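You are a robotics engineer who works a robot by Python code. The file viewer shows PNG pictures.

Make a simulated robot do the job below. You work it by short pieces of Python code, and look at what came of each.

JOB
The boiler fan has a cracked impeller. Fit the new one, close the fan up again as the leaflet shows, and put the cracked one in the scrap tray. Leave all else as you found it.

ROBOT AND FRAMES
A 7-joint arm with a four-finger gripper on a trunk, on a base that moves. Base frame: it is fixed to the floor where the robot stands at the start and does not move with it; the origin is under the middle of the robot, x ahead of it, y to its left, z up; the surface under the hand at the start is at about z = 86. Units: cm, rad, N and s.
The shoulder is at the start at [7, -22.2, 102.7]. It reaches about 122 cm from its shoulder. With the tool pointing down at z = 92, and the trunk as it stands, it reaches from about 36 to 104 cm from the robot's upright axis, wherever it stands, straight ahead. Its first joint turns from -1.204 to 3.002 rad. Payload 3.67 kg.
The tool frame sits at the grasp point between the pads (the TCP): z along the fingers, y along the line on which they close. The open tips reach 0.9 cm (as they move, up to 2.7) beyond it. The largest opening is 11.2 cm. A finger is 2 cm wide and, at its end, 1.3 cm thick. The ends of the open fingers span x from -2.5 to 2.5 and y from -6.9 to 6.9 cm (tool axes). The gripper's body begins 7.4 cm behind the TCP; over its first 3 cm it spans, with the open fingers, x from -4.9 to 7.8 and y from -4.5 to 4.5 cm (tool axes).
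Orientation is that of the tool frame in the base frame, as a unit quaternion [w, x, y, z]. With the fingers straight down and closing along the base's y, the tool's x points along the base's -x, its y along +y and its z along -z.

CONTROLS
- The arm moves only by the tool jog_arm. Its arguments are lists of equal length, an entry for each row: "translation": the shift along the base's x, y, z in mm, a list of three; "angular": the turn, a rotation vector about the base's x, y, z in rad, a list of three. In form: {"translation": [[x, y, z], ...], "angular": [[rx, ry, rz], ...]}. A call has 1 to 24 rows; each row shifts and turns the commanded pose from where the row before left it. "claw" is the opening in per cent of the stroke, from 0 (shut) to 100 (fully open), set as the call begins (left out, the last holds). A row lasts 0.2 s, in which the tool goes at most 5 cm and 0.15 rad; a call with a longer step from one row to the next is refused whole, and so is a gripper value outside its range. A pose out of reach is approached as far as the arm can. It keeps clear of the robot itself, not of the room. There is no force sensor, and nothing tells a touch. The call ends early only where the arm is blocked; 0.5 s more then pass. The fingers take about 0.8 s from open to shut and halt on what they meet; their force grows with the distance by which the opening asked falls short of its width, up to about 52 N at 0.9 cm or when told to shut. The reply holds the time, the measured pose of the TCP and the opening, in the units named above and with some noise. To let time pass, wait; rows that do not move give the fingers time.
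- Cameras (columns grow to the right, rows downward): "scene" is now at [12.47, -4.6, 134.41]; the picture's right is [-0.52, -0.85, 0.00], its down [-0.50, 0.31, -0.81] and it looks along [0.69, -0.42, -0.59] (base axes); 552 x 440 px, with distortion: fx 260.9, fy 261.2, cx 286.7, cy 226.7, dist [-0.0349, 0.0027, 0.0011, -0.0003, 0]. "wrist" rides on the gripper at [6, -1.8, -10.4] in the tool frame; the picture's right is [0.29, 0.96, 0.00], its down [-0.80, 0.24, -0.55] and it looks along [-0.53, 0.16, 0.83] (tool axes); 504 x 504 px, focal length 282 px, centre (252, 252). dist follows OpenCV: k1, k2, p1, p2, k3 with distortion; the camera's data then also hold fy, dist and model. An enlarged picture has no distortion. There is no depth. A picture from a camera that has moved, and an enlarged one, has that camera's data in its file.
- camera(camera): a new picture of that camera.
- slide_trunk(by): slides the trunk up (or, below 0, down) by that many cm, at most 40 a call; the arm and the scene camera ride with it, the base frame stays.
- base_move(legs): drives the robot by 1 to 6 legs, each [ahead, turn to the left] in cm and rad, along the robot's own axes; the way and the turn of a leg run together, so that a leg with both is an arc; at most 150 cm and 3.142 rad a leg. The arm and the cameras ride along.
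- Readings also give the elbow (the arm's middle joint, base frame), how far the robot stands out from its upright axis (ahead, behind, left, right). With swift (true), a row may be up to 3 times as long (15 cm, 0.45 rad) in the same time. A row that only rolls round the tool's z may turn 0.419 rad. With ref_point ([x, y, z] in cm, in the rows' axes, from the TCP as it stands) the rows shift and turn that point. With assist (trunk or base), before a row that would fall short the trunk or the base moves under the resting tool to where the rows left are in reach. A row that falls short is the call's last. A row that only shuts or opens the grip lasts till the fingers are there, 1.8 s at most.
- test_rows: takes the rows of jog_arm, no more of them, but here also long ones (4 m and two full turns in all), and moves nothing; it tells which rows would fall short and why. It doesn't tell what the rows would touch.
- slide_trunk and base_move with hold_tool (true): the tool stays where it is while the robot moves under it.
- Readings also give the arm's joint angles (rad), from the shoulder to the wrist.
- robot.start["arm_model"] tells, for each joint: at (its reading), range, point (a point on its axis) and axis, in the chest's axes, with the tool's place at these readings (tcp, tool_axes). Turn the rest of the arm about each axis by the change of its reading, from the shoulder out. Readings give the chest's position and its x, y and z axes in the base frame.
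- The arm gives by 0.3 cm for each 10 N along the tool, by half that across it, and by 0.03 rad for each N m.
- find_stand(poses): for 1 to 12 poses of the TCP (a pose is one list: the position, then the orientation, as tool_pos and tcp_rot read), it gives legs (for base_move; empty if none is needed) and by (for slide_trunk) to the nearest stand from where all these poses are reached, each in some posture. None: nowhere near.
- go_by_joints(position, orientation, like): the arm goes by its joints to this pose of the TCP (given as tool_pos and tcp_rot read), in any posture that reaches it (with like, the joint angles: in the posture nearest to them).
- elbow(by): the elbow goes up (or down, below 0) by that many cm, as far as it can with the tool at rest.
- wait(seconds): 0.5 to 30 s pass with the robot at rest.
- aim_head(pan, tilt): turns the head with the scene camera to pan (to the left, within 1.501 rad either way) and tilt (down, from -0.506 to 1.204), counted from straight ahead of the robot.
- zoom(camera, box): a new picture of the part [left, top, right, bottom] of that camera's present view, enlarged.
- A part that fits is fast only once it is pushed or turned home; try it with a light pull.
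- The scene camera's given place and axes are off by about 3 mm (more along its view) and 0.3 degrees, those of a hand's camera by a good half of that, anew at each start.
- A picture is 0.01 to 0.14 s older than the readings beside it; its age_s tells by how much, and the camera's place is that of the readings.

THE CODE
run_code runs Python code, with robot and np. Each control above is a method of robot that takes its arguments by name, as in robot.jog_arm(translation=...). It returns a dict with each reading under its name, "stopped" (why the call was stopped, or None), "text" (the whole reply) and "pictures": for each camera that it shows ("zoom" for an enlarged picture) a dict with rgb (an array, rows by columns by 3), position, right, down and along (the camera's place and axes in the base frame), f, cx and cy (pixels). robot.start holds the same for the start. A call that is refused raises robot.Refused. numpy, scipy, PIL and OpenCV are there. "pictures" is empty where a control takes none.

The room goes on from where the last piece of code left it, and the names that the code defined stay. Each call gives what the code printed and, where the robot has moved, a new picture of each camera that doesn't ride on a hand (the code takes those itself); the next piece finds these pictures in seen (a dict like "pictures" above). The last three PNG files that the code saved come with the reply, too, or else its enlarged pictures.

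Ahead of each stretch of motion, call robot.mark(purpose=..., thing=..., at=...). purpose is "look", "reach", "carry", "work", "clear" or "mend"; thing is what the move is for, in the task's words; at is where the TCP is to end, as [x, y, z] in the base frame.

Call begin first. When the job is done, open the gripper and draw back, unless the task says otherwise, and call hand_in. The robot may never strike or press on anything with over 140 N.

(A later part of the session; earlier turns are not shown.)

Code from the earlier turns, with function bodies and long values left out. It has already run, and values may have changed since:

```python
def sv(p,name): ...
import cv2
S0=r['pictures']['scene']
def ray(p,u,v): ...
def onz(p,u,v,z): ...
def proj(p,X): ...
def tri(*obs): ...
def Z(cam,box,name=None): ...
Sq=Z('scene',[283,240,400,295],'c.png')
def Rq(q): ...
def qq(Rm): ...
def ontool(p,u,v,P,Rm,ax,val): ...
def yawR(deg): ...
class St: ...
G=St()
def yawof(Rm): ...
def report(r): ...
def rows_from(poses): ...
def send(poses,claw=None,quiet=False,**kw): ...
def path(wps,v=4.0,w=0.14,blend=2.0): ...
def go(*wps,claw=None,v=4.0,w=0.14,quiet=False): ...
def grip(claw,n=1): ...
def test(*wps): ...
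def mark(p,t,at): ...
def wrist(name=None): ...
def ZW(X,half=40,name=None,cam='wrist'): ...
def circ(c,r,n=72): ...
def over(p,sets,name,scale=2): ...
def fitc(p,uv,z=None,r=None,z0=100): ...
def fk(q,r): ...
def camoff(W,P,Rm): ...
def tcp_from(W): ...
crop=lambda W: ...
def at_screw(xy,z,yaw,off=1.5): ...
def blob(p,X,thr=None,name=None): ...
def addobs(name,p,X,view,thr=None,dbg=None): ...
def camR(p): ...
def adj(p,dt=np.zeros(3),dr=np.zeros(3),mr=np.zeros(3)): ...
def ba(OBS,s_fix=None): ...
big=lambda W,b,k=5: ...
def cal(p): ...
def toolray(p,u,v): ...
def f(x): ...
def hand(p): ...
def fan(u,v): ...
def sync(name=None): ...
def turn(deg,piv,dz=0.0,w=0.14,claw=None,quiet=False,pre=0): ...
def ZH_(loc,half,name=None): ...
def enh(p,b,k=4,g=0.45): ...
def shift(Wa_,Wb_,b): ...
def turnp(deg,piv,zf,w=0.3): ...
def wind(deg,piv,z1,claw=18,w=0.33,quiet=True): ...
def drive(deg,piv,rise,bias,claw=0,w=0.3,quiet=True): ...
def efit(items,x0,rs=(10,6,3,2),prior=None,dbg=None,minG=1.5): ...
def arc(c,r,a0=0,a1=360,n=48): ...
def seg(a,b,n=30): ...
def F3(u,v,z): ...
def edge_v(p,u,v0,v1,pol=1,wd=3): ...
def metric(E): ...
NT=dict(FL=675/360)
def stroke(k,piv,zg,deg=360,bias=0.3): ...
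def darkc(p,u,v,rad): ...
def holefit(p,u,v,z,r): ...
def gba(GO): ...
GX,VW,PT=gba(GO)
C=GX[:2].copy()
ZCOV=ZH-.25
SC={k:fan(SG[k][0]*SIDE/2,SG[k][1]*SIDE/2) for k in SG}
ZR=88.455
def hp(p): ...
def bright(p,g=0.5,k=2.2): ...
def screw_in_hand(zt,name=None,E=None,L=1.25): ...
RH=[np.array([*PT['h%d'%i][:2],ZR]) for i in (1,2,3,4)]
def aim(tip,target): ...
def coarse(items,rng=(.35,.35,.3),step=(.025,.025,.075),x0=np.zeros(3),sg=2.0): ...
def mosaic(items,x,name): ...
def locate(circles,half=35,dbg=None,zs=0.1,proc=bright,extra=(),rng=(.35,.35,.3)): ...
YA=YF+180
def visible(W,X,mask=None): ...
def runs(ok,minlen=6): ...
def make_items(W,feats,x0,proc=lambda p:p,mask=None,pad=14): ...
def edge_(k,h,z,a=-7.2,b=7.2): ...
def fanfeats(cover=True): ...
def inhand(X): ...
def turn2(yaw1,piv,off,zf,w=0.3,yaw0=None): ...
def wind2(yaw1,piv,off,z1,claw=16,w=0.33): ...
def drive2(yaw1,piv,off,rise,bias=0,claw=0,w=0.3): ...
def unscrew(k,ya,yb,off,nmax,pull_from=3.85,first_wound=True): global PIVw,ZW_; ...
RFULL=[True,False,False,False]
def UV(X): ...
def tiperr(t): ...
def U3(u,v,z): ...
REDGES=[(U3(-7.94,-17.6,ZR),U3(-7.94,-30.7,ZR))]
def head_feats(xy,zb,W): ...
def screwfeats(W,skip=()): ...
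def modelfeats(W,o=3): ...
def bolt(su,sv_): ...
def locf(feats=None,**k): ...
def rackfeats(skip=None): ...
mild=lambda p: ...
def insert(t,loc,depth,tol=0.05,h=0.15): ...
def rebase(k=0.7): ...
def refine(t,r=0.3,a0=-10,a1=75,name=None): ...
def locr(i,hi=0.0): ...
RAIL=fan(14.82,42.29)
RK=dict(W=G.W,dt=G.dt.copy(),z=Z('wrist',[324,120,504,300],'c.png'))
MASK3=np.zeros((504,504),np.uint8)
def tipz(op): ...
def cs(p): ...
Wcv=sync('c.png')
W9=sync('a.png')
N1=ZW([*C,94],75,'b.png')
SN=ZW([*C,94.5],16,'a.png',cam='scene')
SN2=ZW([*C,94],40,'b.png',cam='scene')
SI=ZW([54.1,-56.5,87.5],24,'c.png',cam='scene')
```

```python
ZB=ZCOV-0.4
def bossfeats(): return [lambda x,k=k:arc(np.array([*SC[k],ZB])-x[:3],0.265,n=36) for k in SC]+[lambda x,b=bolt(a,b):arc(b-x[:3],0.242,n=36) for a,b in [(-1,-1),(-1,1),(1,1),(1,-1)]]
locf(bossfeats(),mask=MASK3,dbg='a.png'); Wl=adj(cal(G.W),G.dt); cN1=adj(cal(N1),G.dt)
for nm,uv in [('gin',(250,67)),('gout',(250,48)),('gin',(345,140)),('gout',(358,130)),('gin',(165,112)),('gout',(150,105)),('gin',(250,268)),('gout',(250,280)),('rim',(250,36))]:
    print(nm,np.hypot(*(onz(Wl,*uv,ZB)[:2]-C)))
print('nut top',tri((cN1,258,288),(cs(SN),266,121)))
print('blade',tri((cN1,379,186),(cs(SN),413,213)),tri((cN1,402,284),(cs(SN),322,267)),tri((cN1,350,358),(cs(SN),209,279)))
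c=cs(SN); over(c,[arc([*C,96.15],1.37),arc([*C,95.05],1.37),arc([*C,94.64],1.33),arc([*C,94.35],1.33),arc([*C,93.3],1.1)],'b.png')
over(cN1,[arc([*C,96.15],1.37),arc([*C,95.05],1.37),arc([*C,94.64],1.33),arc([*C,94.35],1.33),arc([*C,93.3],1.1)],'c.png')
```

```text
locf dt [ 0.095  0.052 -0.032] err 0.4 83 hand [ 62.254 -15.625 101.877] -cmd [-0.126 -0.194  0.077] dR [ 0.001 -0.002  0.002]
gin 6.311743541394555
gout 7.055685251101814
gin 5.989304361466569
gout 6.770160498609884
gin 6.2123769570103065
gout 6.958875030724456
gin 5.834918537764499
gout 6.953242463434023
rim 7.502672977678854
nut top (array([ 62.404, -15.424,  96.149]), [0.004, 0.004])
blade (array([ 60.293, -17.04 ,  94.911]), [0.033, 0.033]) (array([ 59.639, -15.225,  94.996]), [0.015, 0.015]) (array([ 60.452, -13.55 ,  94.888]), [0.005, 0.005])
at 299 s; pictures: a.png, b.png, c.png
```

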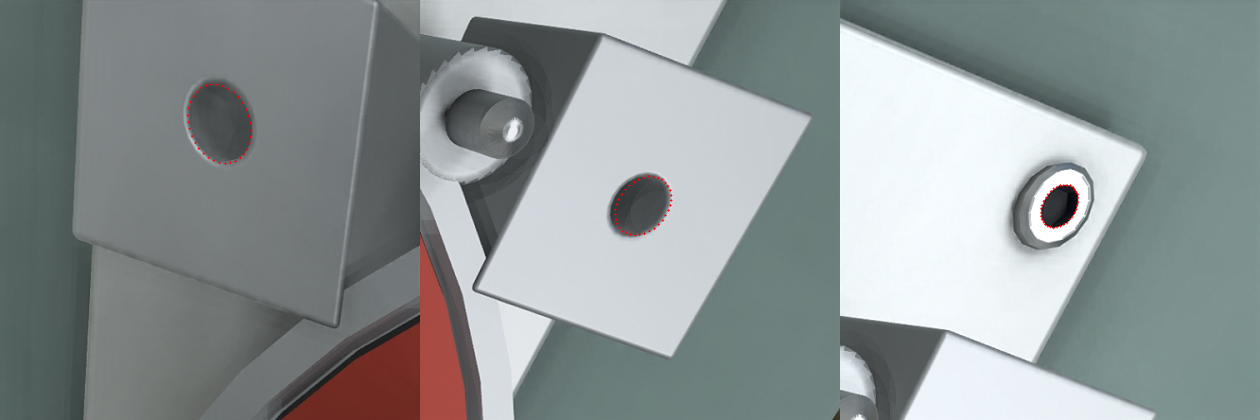

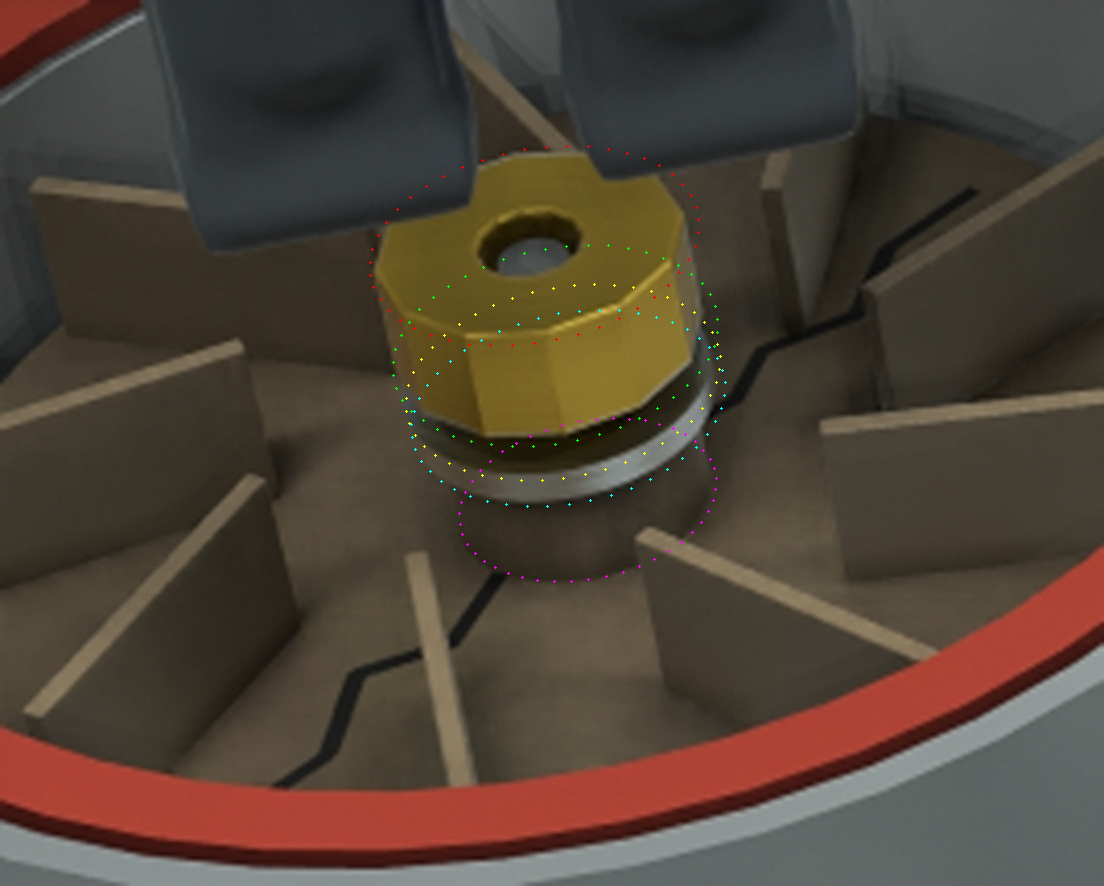

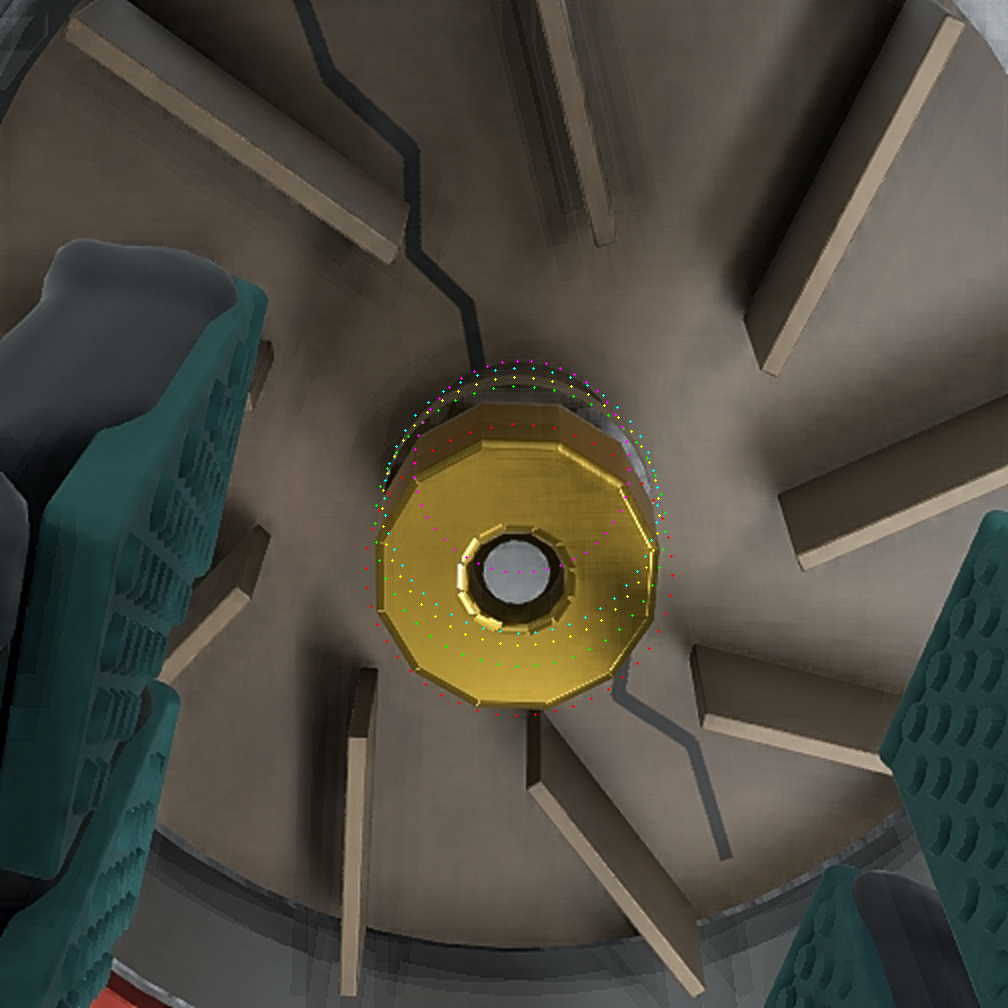

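```python
C0=np.array([62.40,-15.425])
def pol(X,c=C0): d=X[:2]-c; return np.hypot(*d),np.degrees(np.arctan2(d[1],d[0]))
for nm,uv in [('1i',(385,186)),('1o',(477,10)),('2i',(401,281)),('3i',(351,360)),('4i',(267,392)),('4o',(350,496)),('5i',(179,368)),('5o',(175,497)),('8i',(197,127)),('8o',(36,13)),('9i',(303,122))]:
    print(nm,np.round(pol(onz(cN1,*uv,94.93)),2))
print('thick',np.linalg.norm(onz(cN1,175,368,94.93)-onz(cN1,184,368,94.93)))
for uv in [(250,474),(100,440),(430,430)]: print('disc',pol(onz(cN1,*uv,93.3)))
cSI=cs(SI)
for z in (87.2,87.5,87.8):
    X=np.array([onz(cSI,*uv,z) for uv in [(282,194),(247,192),(316,198)]]); print(z,X[0],np.linalg.norm(X[1]-X[2]))
print(fitc(cSI,[(99,205),(130,264),(200,310),(300,332),(380,325),(440,290),(460,250)],z=86.5),fitc(cSI,[(99,205),(130,264),(200,310),(300,332),(380,325),(440,290),(460,250)],z=86.7))
N2=ZW([*C,94],150,'a.png')
```

```text
1i [   2.72 -144.06]
1o [   5.63 -126.35]
2i [  2.75 176.21]
3i [  2.74 135.94]
4i [ 2.75 96.71]
4o [  5.69 113.9 ]
5i [ 2.73 56.95]
5o [ 5.69 74.15]
8i [  2.71 -63.29]
8o [  5.63 -46.17]
9i [   2.69 -103.55]
thick 0.18242909083826234
disc (np.float64(5.822856599591257), np.float64(90.96699025556936))
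disc (np.float64(6.1427808916176305), np.float64(56.015443958181294))
disc (np.float64(6.041748479759788), np.float64(133.8388108799527))
87.2 [ 54.875 -57.26   87.2  ] 2.2227153386787095
87.5 [ 54.606 -56.926  87.5  ] 2.208570302741969
87.8 [ 54.336 -56.592  87.8  ] 2.194425266805234
(array([ 54.543, -56.835,   5.769]), np.float64(0.06862841727592883)) (array([ 54.368, -56.618,   5.745]), np.float64(0.0683415166465684))
at 299 s; pictures: a.png
```

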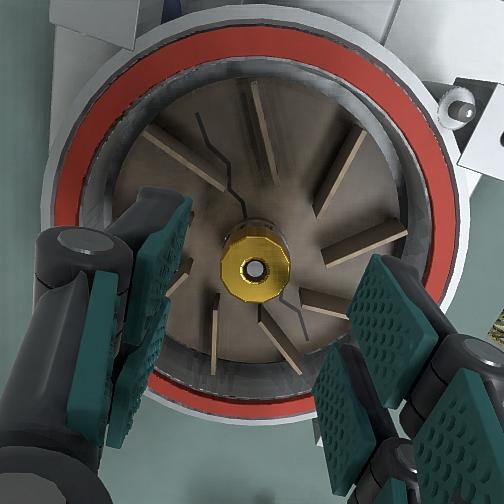

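```python
ZNUT=96.15; ZBL=94.93
rebase(); G.Y=76.6
p=np.array([*C0,95.25+2.53])
mark('reach','impeller nut',p)
r=go((p,yawR(76.6)),v=1.5,claw=36)
MASK4=np.zeros((504,504),np.uint8)
for poly in [[(195,145),(245,145),(245,200),(215,320),(170,350),(100,310),(140,170)],[(280,170),(335,175),(355,218),(392,228),(430,380),(280,380),(255,280),(265,210)],[(0,358),(30,343),(60,306),(110,295),(160,313),(178,342),(395,378),(420,360),(470,370),(504,410),(504,504),(0,504)]]:
    cv2.fillPoly(MASK4,[np.array(poly)],1)
GI,GOo,ZGK=6.17,6.94,95.9
def gasketfeats(): return [lambda x,r=r:arc(np.array([*C0,ZGK])-x[:3],r,n=120) for r in (GI,GOo)]
W=wrist(); Wc=cal(W); nutf=[lambda x:arc(np.array([*C0,ZNUT])-x[:3],0.43,n=36)]
fe=bossfeats()+nutf+[lambda x:arc(np.array([*C0,x[5]])-x[:3],x[3],n=120),lambda x:arc(np.array([*C0,x[5]])-x[:3],x[4],n=120)]
x0=np.array([0,0,0,GI,GOo,ZGK]); it=make_items(Wc,fe,x0,mask=MASK4); t=coarse([(p_,lambda t,fn=fn:fn(np.r_[t,x0[3:]])) for p_,fn in it])
x,e,n=efit(it,np.r_[t,x0[3:]],rs=(6,4,2),prior=lambda x:(x-x0)/np.array([.15,.15,.15,.3,.3,.05])); print(x,e,n); mosaic(it,x,'a.png'); sv(W,'b.png')
G.H=hand(W)[0]+x[:3];G.HR=hand(W)[1]; print(inhand([*C0,ZNUT]))
```

```text
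t 300.1 P [ 62.18 -15.63  97.88] dP [-0.22  -0.205  0.1  ] dR [ 0.001 -0.002  0.006] yaw 76.9 open 4.08 j [2.292, 0.777, 1.061, 2.051, -1.112, -1.384, -0.239] 
[-0.162  0.126 -0.079  6.242  7.036 95.827] 0.5596714546346464 171
[ 0.031 -0.209  1.607]
at 300 s; pictures: scene, a.png, b.png
```

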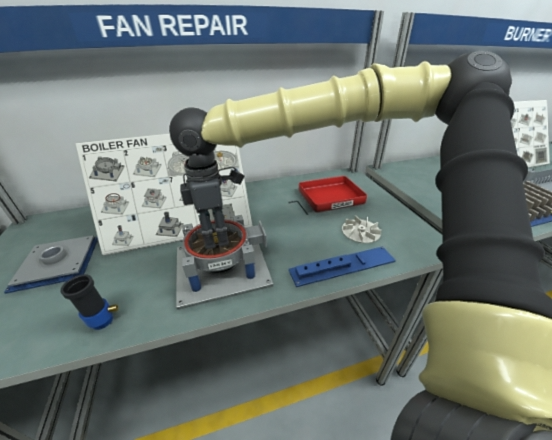

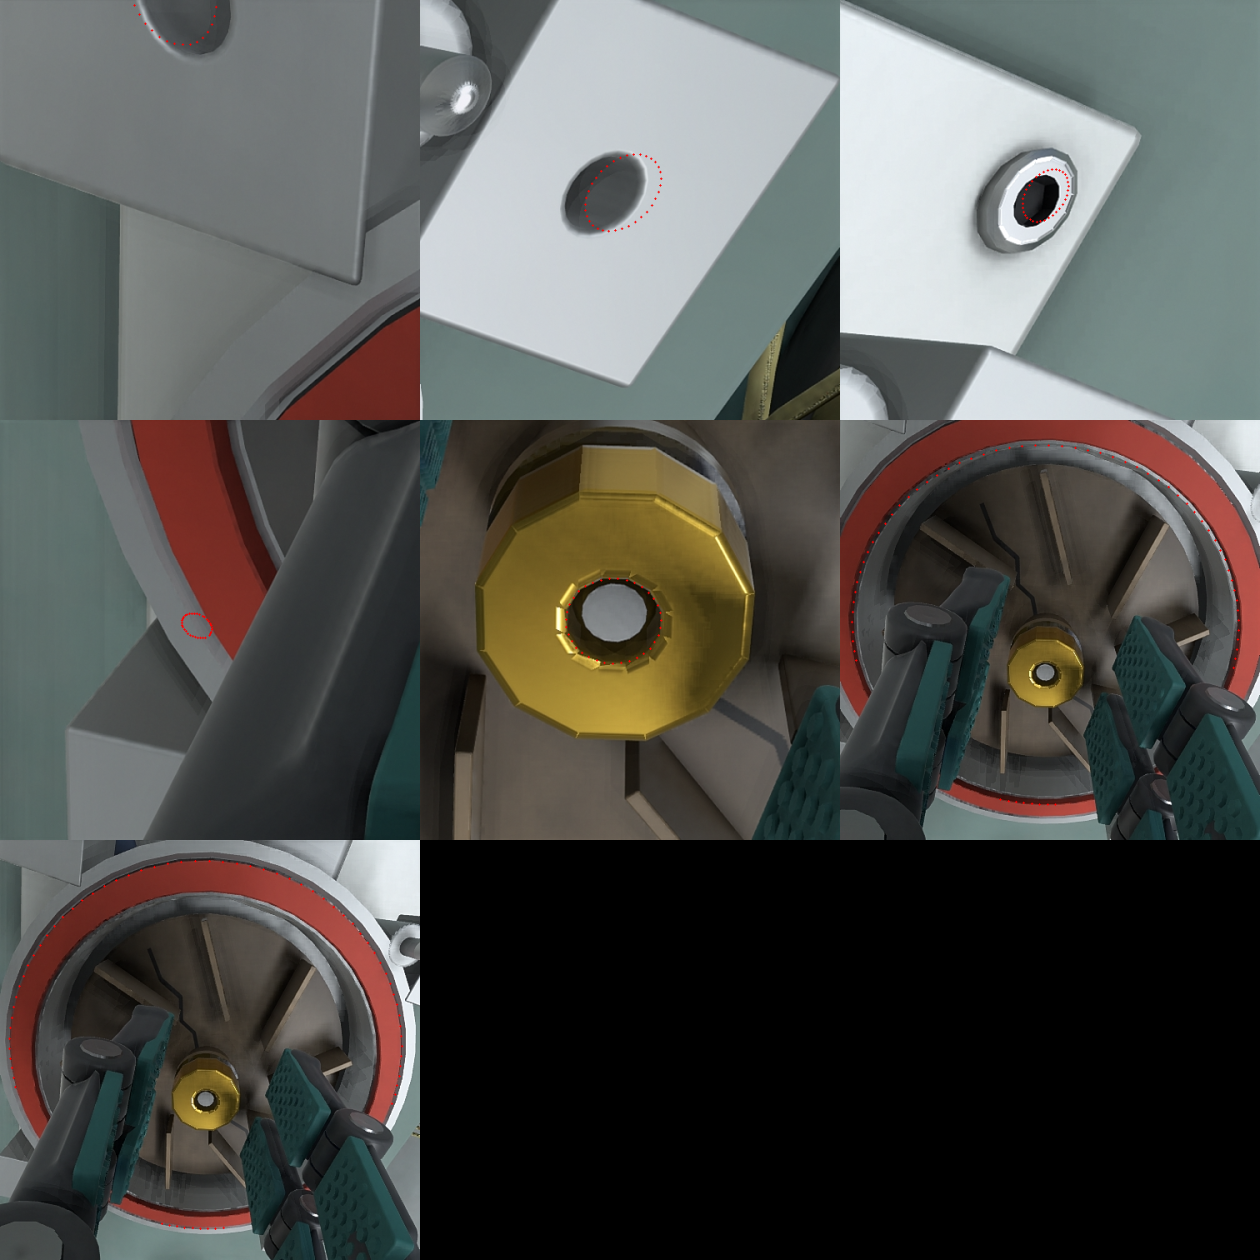

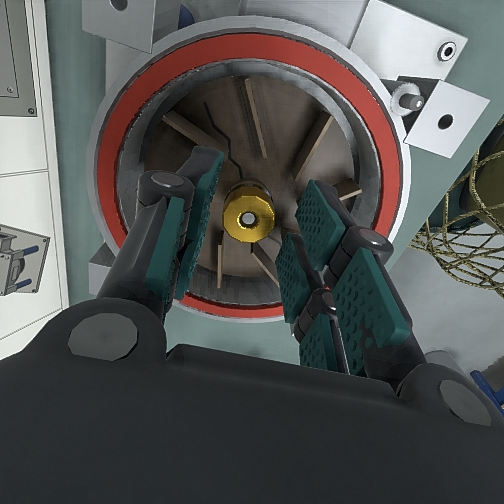

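```python
c=cs(SN2)
for k,uv in dict(FR=(448,244),FL=(119,312),BL=(110,124),BR=(398,73)).items():
    o,d=ray(c,*uv); t=((SC[k]-o[:2])@d[:2])/(d[:2]@d[:2]); print(k,o+d*t,SC[k])
# joint fit over the two wrist views
W9c=cal(W9)
def feats2(o): return [lambda x,k=k:arc(np.array([*SC[k],x[6]])-x[o:o+3],x[7],n=36) for k in ('FR','BR')]+[lambda x:arc(bolt(-1,-1)-x[o:o+3],0.242,n=36),lambda x:arc(np.array([*C0,ZNUT])-x[o:o+3],0.43,n=36),lambda x:arc(np.array([*C0,x[8]])-x[o:o+3],x[9],n=120),lambda x:arc(np.array([*C0,x[8]])-x[o:o+3],x[10],n=120)]
x0=np.array([-0.16,0.13,0.05,0.095,0.05,-0.03,95.85,0.27,95.85,6.24,7.03])
it=make_items(Wc,feats2(0),x0,mask=MASK4)
W9u=dict(W9c); W9u['rgb']=cv2.resize(W9['rgb'],None,fx=3,fy=3,interpolation=cv2.INTER_CUBIC); W9u['f']*=3; W9u['cx']=W9u['cy']=252*3+1
for fn in feats2(3):
    rs_=runs(visible(W9c,fn(x0),MASK3)); it.append((W9u,lambda x,fn=fn,rs_=rs_:[(fn(x)[i],0) for i in rs_]))
x,e,n=efit(it,x0,rs=(12,8,4,2),prior=lambda x:(x-x0)/np.array([.15]*6+[.15,.05,.1,.3,.3])); print(x,e,n); mosaic(it[:6],x,'a.png')
```

```text
FR [ 54.713 -20.11   95.693] [ 54.697 -20.156]
FL [57.661 -7.674 95.725] [57.656 -7.748]
BL [ 70.121 -10.473  95.756] [ 70.096 -10.728]
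BR [ 67.089 -23.161  95.771] [ 67.105 -23.115]
[-0.172  0.08   0.047  0.064  0.059 -0.014 95.865  0.285 95.761  6.388
  7.267] 0.42759660837379454 500
at 300 s; pictures: a.png
```

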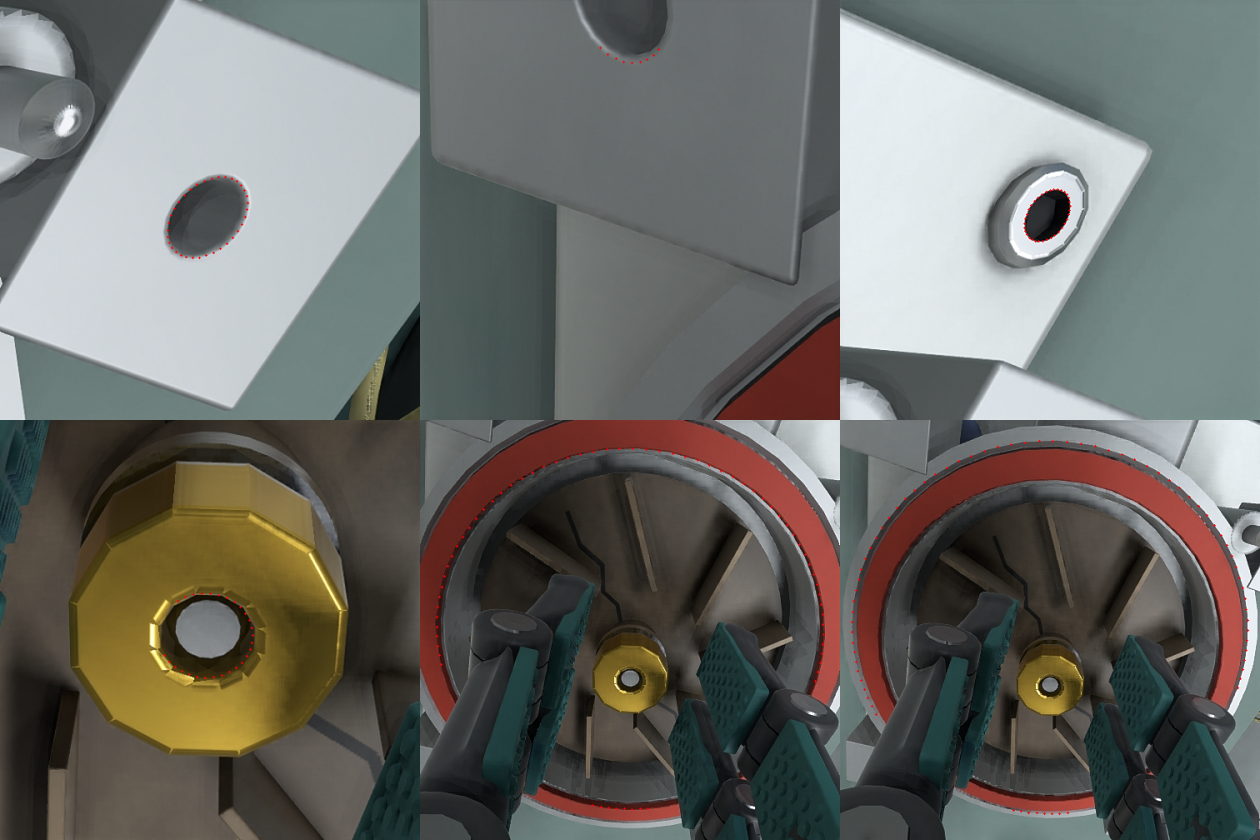

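```python
ZB=95.86; dt=x[:3].copy()
def redness(p):
    a=p['rgb'].astype(float); q=dict(p); g=np.clip((a[...,0]-a[...,1])/(a.sum(2)+20)*700,0,160); q['rgb']=np.dstack([g,g,g]).astype(np.uint8); return q
it=make_items(adj(Wc,dt),[lambda y:arc([y[0],y[1],95.8],y[2],n=150),lambda y:arc([y[0],y[1],95.55],y[3],n=150)],np.array([*C0,7.1,6.3]),proc=lambda p:redness(adj(p,dt)),mask=MASK4)
y,e,n=efit(it,[*C0,7.1,6.3],rs=(12,6,3,2)); print(y,e,n); mosaic(it,y,'a.png'); GK=y.copy()
def bossfeats(): return [lambda x,k=k:arc(np.array([*SC[k],ZB])-x[:3],0.28,n=36) for k in SC]+[lambda x,b=bolt(a,b):arc(b-x[:3],0.242,n=36) for a,b in [(-1,-1),(-1,1),(1,1),(1,-1)]]
def loco(mask=None,dbg=None,quiet=False,extra=[]):
    mask=MASK4 if mask is None else mask
    W=wrist(); Wc=cal(W); z3=np.zeros(3)
    items=make_items(Wc,bossfeats()+extra,z3,mask=mask)+make_items(Wc,[lambda x:arc(np.array([*GK[:2],95.8])-x,GK[2],n=100)],z3,proc=redness,mask=mask)
    x=coarse(items); x,e,n=efit(items,x,rs=(5,3,2),prior=lambda x:x/.15,minG=0.8)
    if dbg: mosaic(items,x,dbg)
    P,Rt=hand(W); G.H=P+x; G.HR=Rt; G.dt=x; G.W=W
    if not quiet: print('loco dt',x,'err',round(e,2),n,'hand',G.H,'-cmd',G.H-G.P,'dR',(Rt*G.R.inv()).as_rotvec())
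loco(); print(inhand([*C0,ZNUT]))
```

```text
[ 62.39  -15.45    7.091   6.368] 0.3506269170044675 177
loco dt [-0.174  0.078  0.044] err 0.29 139 hand [ 62.187 -15.398  97.879] -cmd [-0.213  0.027  0.099] dR [ 0.002 -0.003  0.002]
[-0.018 -0.209  1.73 ]
at 300 s; pictures: a.png
```

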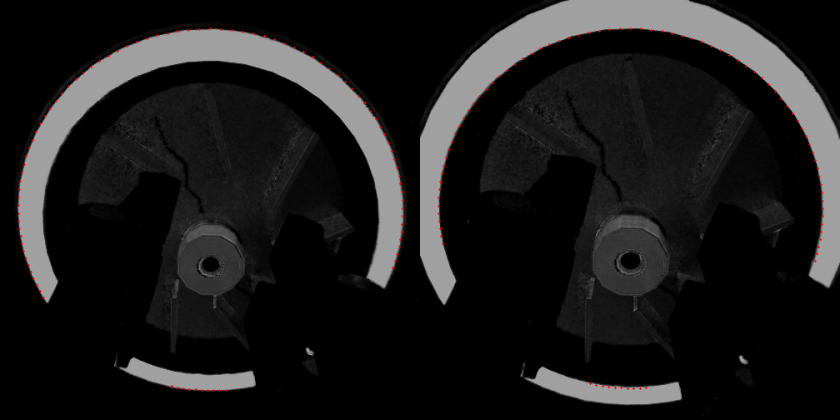

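```python
rebase(); G.Y=76.6
mark('work','impeller nut',[*C0,97.8])
r=send([(np.array([*C0,97.78]),yawR(76.6))]*3,claw=12)
loco(); print(inhand([*C0,ZNUT])); Na=ZH_([0,0,1.7],70,'a.png'); Sa1=ZW([*C0,94.5],22,cam='scene')
def roll(yaw1,piv,zf,claw,w=0.4,pre=1):
    y0=G.Y; L=abs(np.radians(yaw1-y0))/w; n=int(np.ceil(L+1)); wt=np.ones(n)
    if n>2: wt[0]=wt[-1]=.5
    u=np.cumsum(wt)/wt.sum(); c0=G.P[:2].copy(); G.Y=yaw1
    poses=[(G.P.copy(),G.R)]*pre+[(np.array([*(c0+(np.array(piv)-c0)*min(1,2*t)),zf(t)]),yawR(y0+(yaw1-y0)*t)) for t in u]
    return send(poses,claw,True,**(dict(swift=True) if w>0.149 else {}))
z0=G.P[2]; r=roll(76.6+45,C0,lambda t:z0,12,w=0.14,pre=0); report(r)
loco(); print(inhand([*C0,ZNUT])); Nb=ZH_([0,0,1.7],70,'b.png')
```

```text
t 300.7 P [ 62.37 -15.59  97.89] dP [-0.03  -0.165  0.11 ] dR [0.004 0.001 0.006] yaw 76.9 open 2.32 j [2.288, 0.775, 1.061, 2.046, -1.112, -1.384, -0.244] 
loco dt [-0.102  0.022  0.007] err 0.51 131 hand [ 62.383 -15.46   97.749] -cmd [-0.017 -0.035 -0.031] dR [0.004 0.001 0.001]
[-0.032 -0.011  1.599]
t 302.5 P [ 62.38 -15.59  97.91] dP [-0.02  -0.165  0.13 ] dR [ 0.     0.004 -0.003] yaw 121.4 open 2.32 j [2.211, 0.801, 1.157, 2.044, -1.148, -1.445, -0.997] 
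loco dt [ 0.107 -0.005  0.036] err 0.67 102 hand [ 62.422 -15.509  97.81 ] -cmd [ 0.022 -0.084  0.03 ] dR [ 0.002  0.004 -0.001]
[-0.077 -0.028  1.66 ]
at 303 s; pictures: scene, a.png, b.png
```

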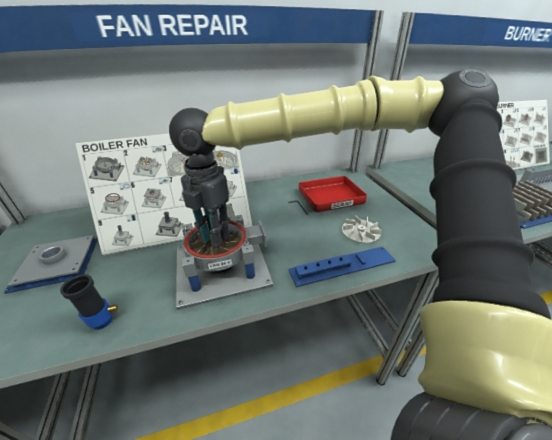

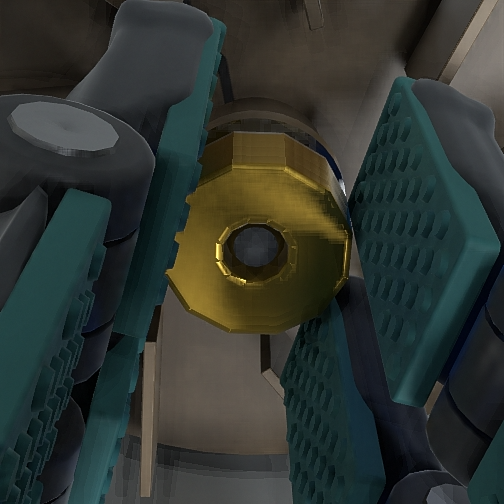

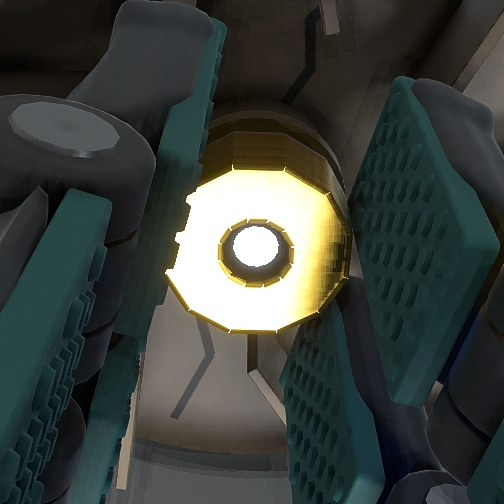

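```python
def nut_z(zg,name=None):
    """height of the nut's top from its chamfered hole, the nut being on the shaft's axis"""
    p=adj(cal(ZW([*C0,zg],45)),G.dt); fn=lambda x:[(arc([*C0,x[0]],x[1],n=48),0)]
    a=p['rgb'].astype(float); 
    x=coarse([(p,fn)],rng=(.5,.001),step=(.02,1),x0=np.array([zg,0.5])); x,e,n=efit([(p,fn)],x,rs=(4,3),dbg=[name]); return x
z0=G.P[2]; r=roll(220,C0,lambda t:z0+0.03*t,12,pre=0); NT['N']=(220-76.6)/360; report(r)
r=roll(-140,C0,lambda t:z0+0.08,34); report(r)
loco(); zs=G.H[2]; print('nut',nut_z(96.2,'a.png'))
z0=G.P[2]; r=roll(220,C0+0.5*(G.P[:2]-G.H[:2]),lambda t:z0+0.125*t+0.25*min(1,3*t),12,w=0.36); NT['N']+=1; report(r)
loco(); print('dz',G.H[2]-zs,'nut',nut_z(96.35)); ZH_([0,0,1.7],70,'b.png');
```

```text
t 304.1 P [ 62.38 -15.57  97.94] dP [-0.02  -0.145  0.13 ] dR [-0.003  0.003 -0.002] yaw -140.1 open 2.32 j [2.066, 0.833, 1.339, 2.044, -1.215, -1.553, -2.669] 
t 308.4 P [ 62.57 -15.52  97.96] dP [ 0.17  -0.095  0.1  ] dR [ 0.    -0.006 -0.007] yaw -140.4 open 3.78 j [2.766, 0.271, 0.346, 2.046, -0.492, -0.869, 3.021] 
loco dt [-0.027  0.307  0.044] err 0.4 116 hand [ 62.541 -15.248  97.887] -cmd [0.141 0.177 0.027] dR [-0.001 -0.005 -0.006]
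nut [96.375  0.508]
t 313.0 P [ 62.46 -15.57  97.91] dP [ 0.131 -0.057 -0.325] dR [-0.001 -0.004  0.002] yaw -139.9 open 2.34 j [2.087, 0.833, 1.314, 2.047, -1.21, -1.536, -2.679] 
loco dt [ 0.156  0.094 -0.049] err 0.62 83 hand [ 62.449 -15.422  97.98 ] -cmd [ 0.119  0.092 -0.255] dR [-0.001 -0.001  0.006]
dz 0.09308247725132901 nut [96.428  0.48 ]
at 313 s; pictures: scene, a.png, b.png
```

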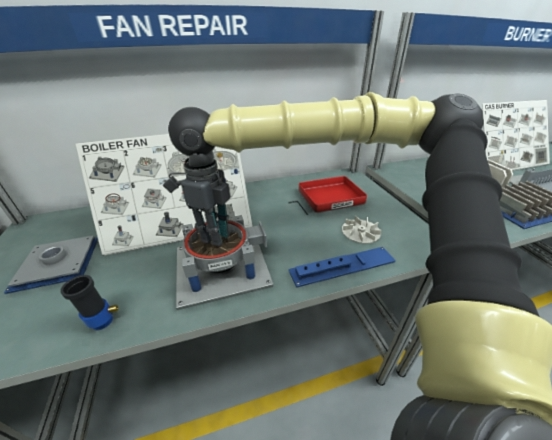

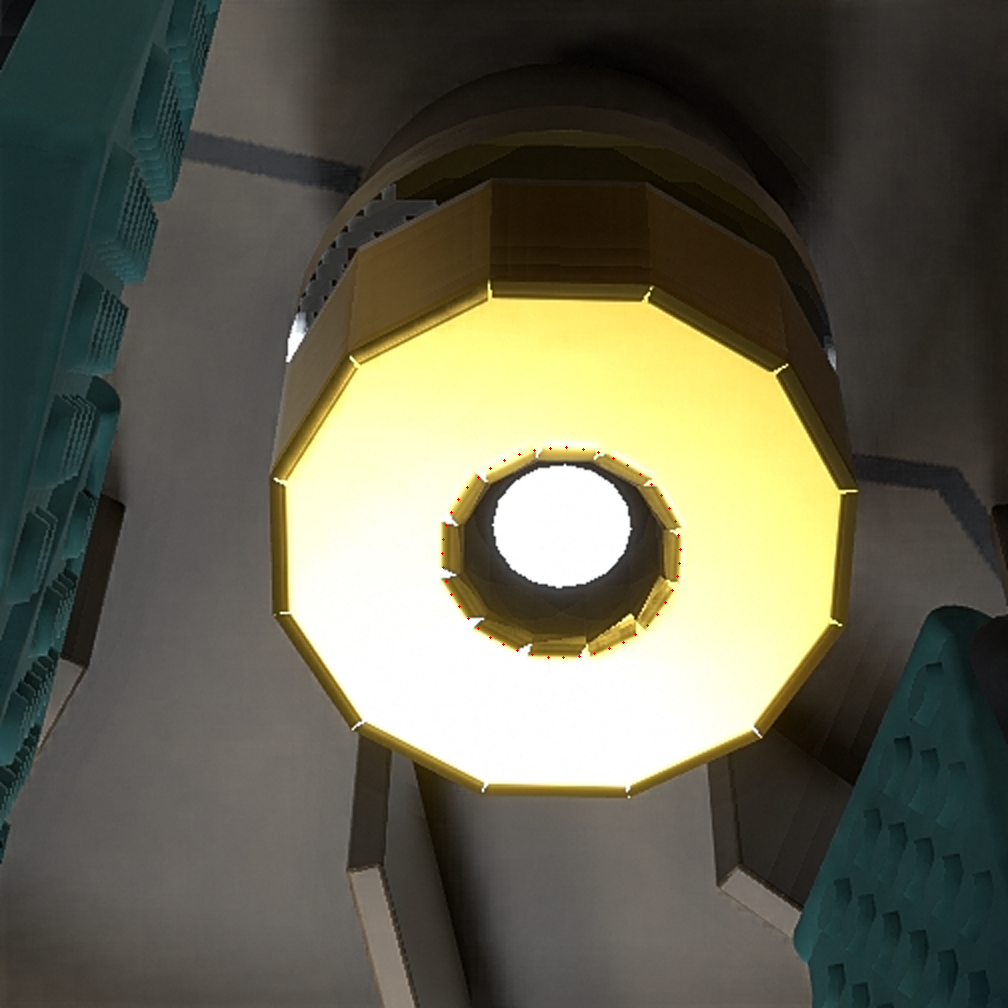

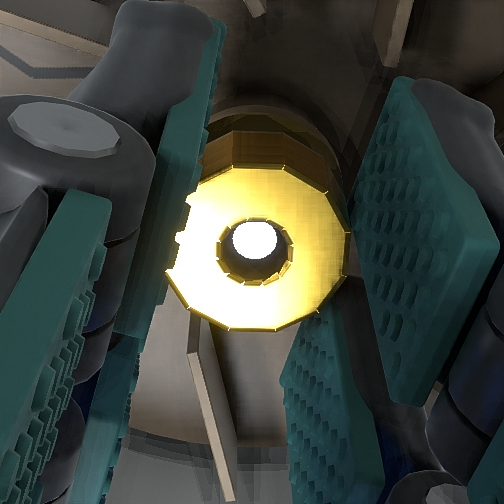

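```python
PW=C0-np.array([0.1,0.12]); PD=C0-np.array([0.1,0.05]); ZW_=97.86
for i in range(4):
    rise=0.11*NT['N']; ZW_+=0.04; z1=ZW_+rise; z0=G.P[2]
    r=roll(-140,PW,lambda t:z0+(z1-z0)*min(1,2*t),34)
    if r['stopped']: break
    loco(quiet=True); zs=G.H[2]; e=np.array([*C0,97.8+rise])-G.H; PW=PW+0.6*e[:2]; ZW_+=0.6*e[2]
    z0=G.P[2]; r=roll(220,PD,lambda t:z0+0.11*t+0.35*min(1,3*t),12,w=0.36); NT['N']+=1
    if r['stopped']: break
    loco(quiet=True); dz=G.H[2]-zs; print('turns %.2f'%NT['N'],'e',e,'dz %.2f'%dz,'hand',G.H,r['opening'])
    ZH_([0,0,1.7],70,'abc'[i%3]+'.png')
    if dz>0.11+0.17: break
```

```text
turns 2.40 e [-0.121  0.242 -0.146] dz 0.12 hand [ 62.419 -15.453  98.221] 2.32
turns 3.40 e [-0.011 -0.162 -0.158] dz 0.08 hand [ 62.429 -15.439  98.303] 2.37
turns 4.40 e [0.035 0.108 0.007] dz 0.55 hand [ 62.421 -15.448  98.714] 2.32
at 341 s; pictures: scene, a.png, b.png, c.png
```

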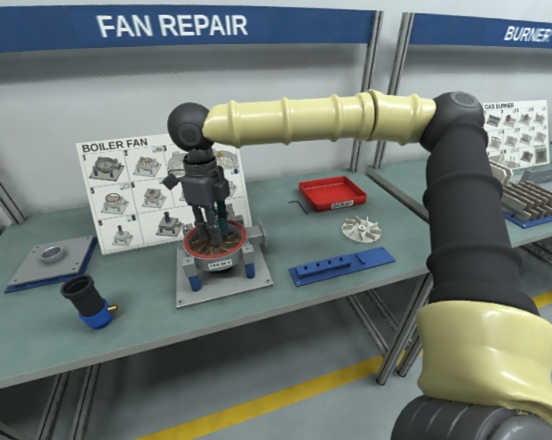

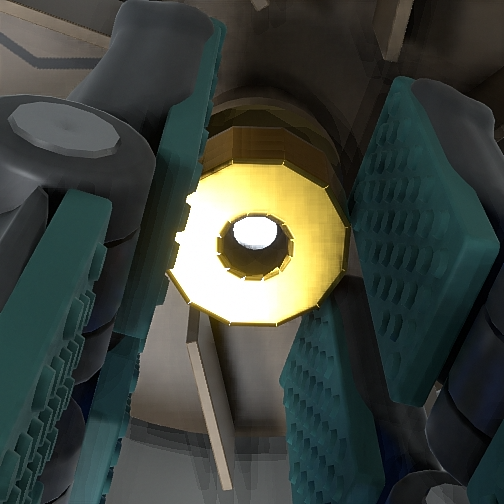

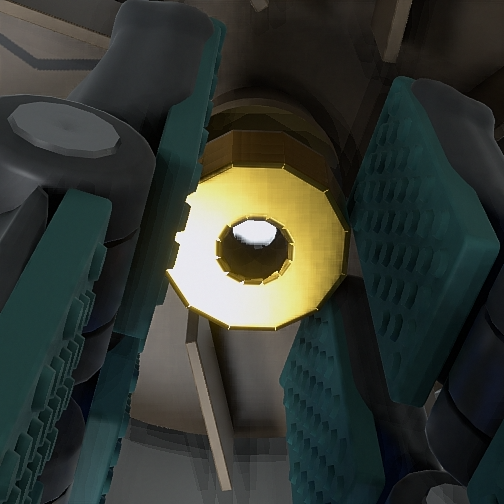

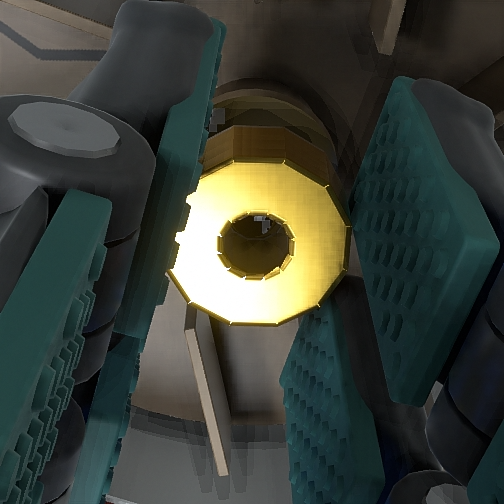

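```python
rk=adj(cal(RK['z']),RK['dt']); cSq=cs(Sq)
r2,e=tri((rk,459,188),(cSq,467,127)); print('r2',r2,UV(r2),e)
for a,b in [((106,96),(342,159)),((143,114),(356,156)),((62,261),(388,197)),((33,252),(375,200))]:
    X,e=tri((rk,*a),(cSq,*b)); print('rib',UV(X),e)
X,e=tri((rk,326,372),(cSq,531,187)); print('corner',UV(X),e)
PT['r2']=r2
rebase(); NUTP=fan(-9.6,-39.3)
hv=(np.array([*NUTP,91.0]),yawR(YA))
test((G.P+[0,0,3],G.R),([50,-42,101],yawR(180)),hv,([*NUTP,89.3],yawR(YA)))
mark('carry','impeller nut',[*NUTP,89.4])
r=go((G.P+[0,0,1.2],None),v=0.6,quiet=True)
r=go((G.P+[0,0,1.8],None),([48,-44,100.5],yawR(178)),([*NUTP,95],yawR(YA)),hv); G.Y=YA
sync('a.png'); SW=ZW([*C0,94.5],16,'b.png',cam='scene')
```

```text
r2 [ 45.292 -55.82   86.967] [ -7.252 -43.251  86.967] [0.086, 0.086]
rib [ -7.723 -34.539  87.227] [0.006, 0.006]
rib [ -7.81  -35.408  87.303] [0.037, 0.037]
rib [-11.362 -35.29   87.416] [0.058, 0.058]
rib [-11.343 -34.517  87.414] [0.077, 0.077]
corner [-12.512 -43.861  86.709] [0.079, 0.079]
every row is in reach
t 345.0 P [ 43.93 -51.48  90.98] dP [ 0.005 -0.048 -0.02 ] dR [-0.    -0.004  0.   ] yaw 166.7 open 2.32 j [2.276, 1.737, 1.183, 2.292, -1.447, -1.874, -2.311] 
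hand [ 43.79  -51.374  90.975] -cmd [-0.135  0.058 -0.025] -read [-0.14   0.106 -0.005] dR [ 0.    -0.002 -0.003]
at 345 s; pictures: scene, a.png, b.png
```

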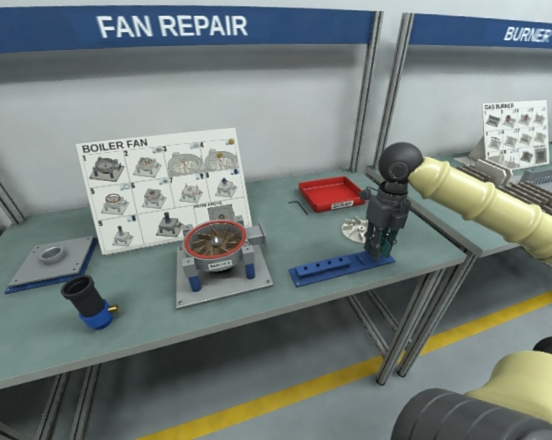

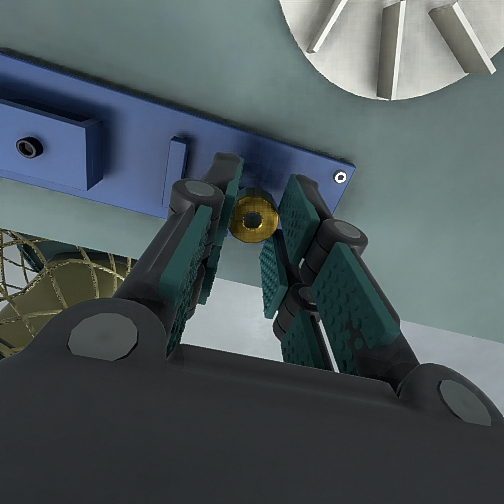

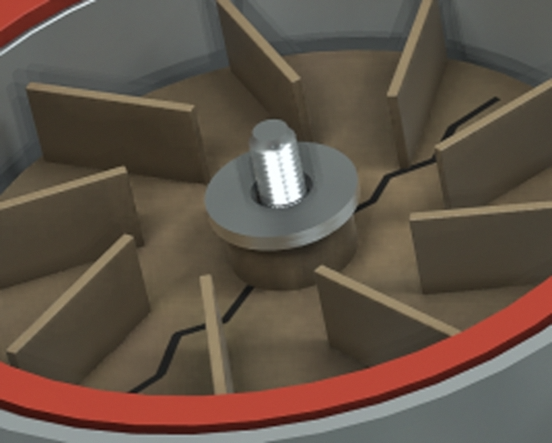

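```python
RIBC=fan(-9.55,-34.93); ZRIB=87.35
def rack2feats():
    return [lambda x:arc(PT['r2']-x,0.168,n=36)]+[f for h,fu in zip(RH,RFULL) if fu for f in head_feats(h[:2],ZR,wrist())]+[lambda x,h=h:arc(h-x,0.305,n=40) for h,fu in zip(RH,RFULL) if not fu]+[lambda x,e=e:seg(e[0]-x,e[1]-x,40) for e in REDGES]
locf(rack2feats(),proc=mild,dbg='a.png'); NIH=ZW([*NUTP,89.3],60)
NEWI=dict(W=G.W,dt=G.dt.copy(),z=Z('wrist',[270,0,504,234]))
rebase()
r=send([(np.array([*NUTP,z]),yawR(YA)) for z in (90.3,89.75,89.45,89.3)])
locf(rack2feats(),proc=mild); ZW([*NUTP,87.5],20,'b.png',cam='scene');
```

```text
locf dt [-0.069 -0.067  0.307] err 0.27 64 hand [ 43.721 -51.44   91.282] -cmd [-0.203 -0.009  0.282] dR [ 0.    -0.002 -0.003]
t 346.0 P [ 44.02 -51.5   89.8 ] dP [ 0.095 -0.068  0.5  ] dR [-0.006 -0.003 -0.002] yaw 166.6 open 2.32 j [2.264, 1.738, 1.164, 2.29, -1.47, -1.852, -2.318] 
locf dt [-0.054  0.088  0.092] err 0.39 28 hand [ 43.872 -51.318  89.934] -cmd [-0.052  0.114  0.634] dR [-0.003 -0.002 -0.001]
at 346 s; pictures: scene, a.png, b.png
```

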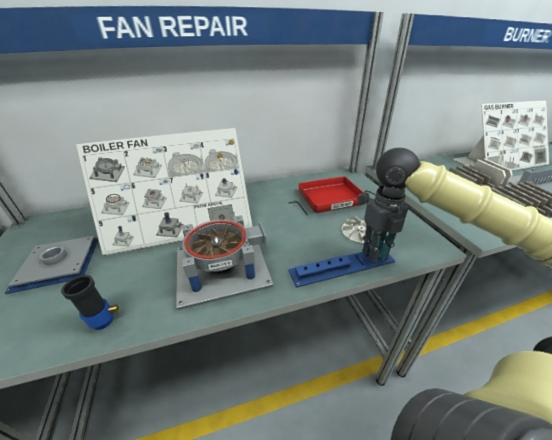

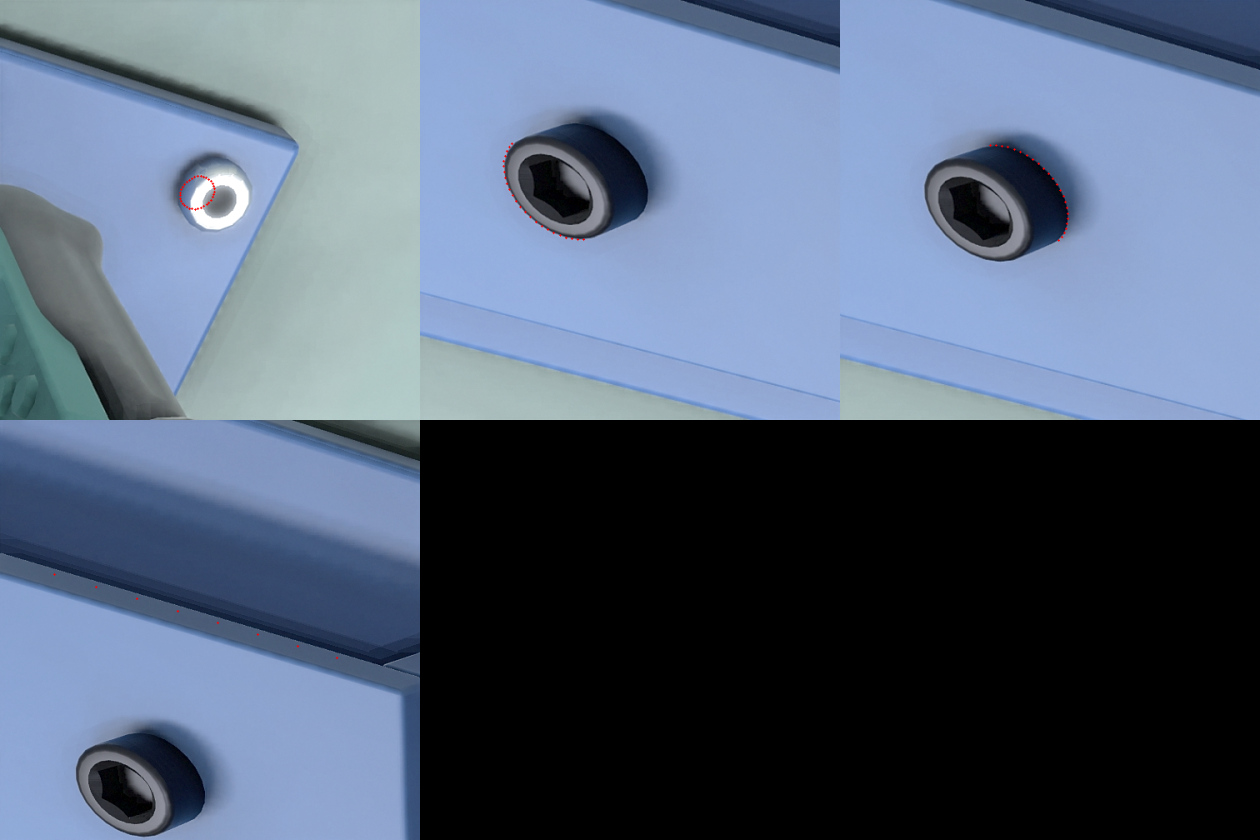

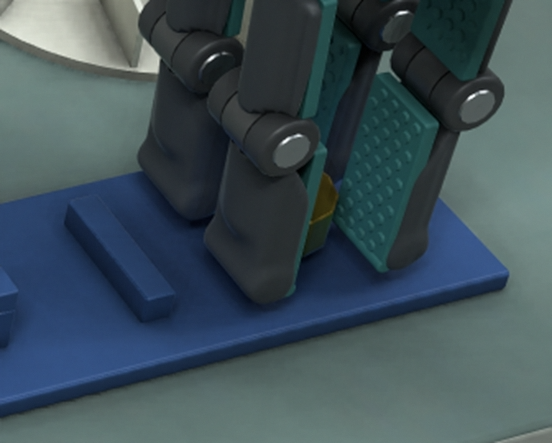

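```python
NUT_SET=np.array(G.last['tool_pos'])
r=send([(G.P+[0,0,0.55],G.R)]); 
mark('clear','impeller nut',G.P+[0,0,3.5])
r=send([(G.P.copy(),G.R)]+path([(G.P+[0,0,3.5],None)],v=2),claw=34)
Wn=sync('a.png'); SNut=ZW([*NUTP,87.5],16,'b.png',cam='scene'); NZ=dict(W=Wn,a=ZW([*NUTP,88],60),b=Z('wrist',[250,0,504,254],'c.png'),c=Z('wrist',[0,50,220,270]))
```

```text
t 346.5 P [ 44.03 -51.42  89.88] dP [0.105 0.012 0.03 ] dR [-0.004 -0.002 -0.002] yaw 166.6 open 2.32 j [2.265, 1.737, 1.166, 2.29, -1.466, -1.854, -2.316] 
t 348.0 P [ 44.12 -51.56  93.11] dP [ 0.195 -0.128 -0.24 ] dR [-0.004 -0.002 -0.002] yaw 166.6 open 3.82 j [2.297, 1.712, 1.206, 2.272, -1.414, -1.902, -2.304] 
hand [ 44.111 -51.447  93.141] -cmd [ 0.186 -0.015 -0.209] -read [-0.009  0.113  0.031] dR [-0.002 -0.001 -0.002]
at 348 s; pictures: scene, a.png, b.png, c.png
```

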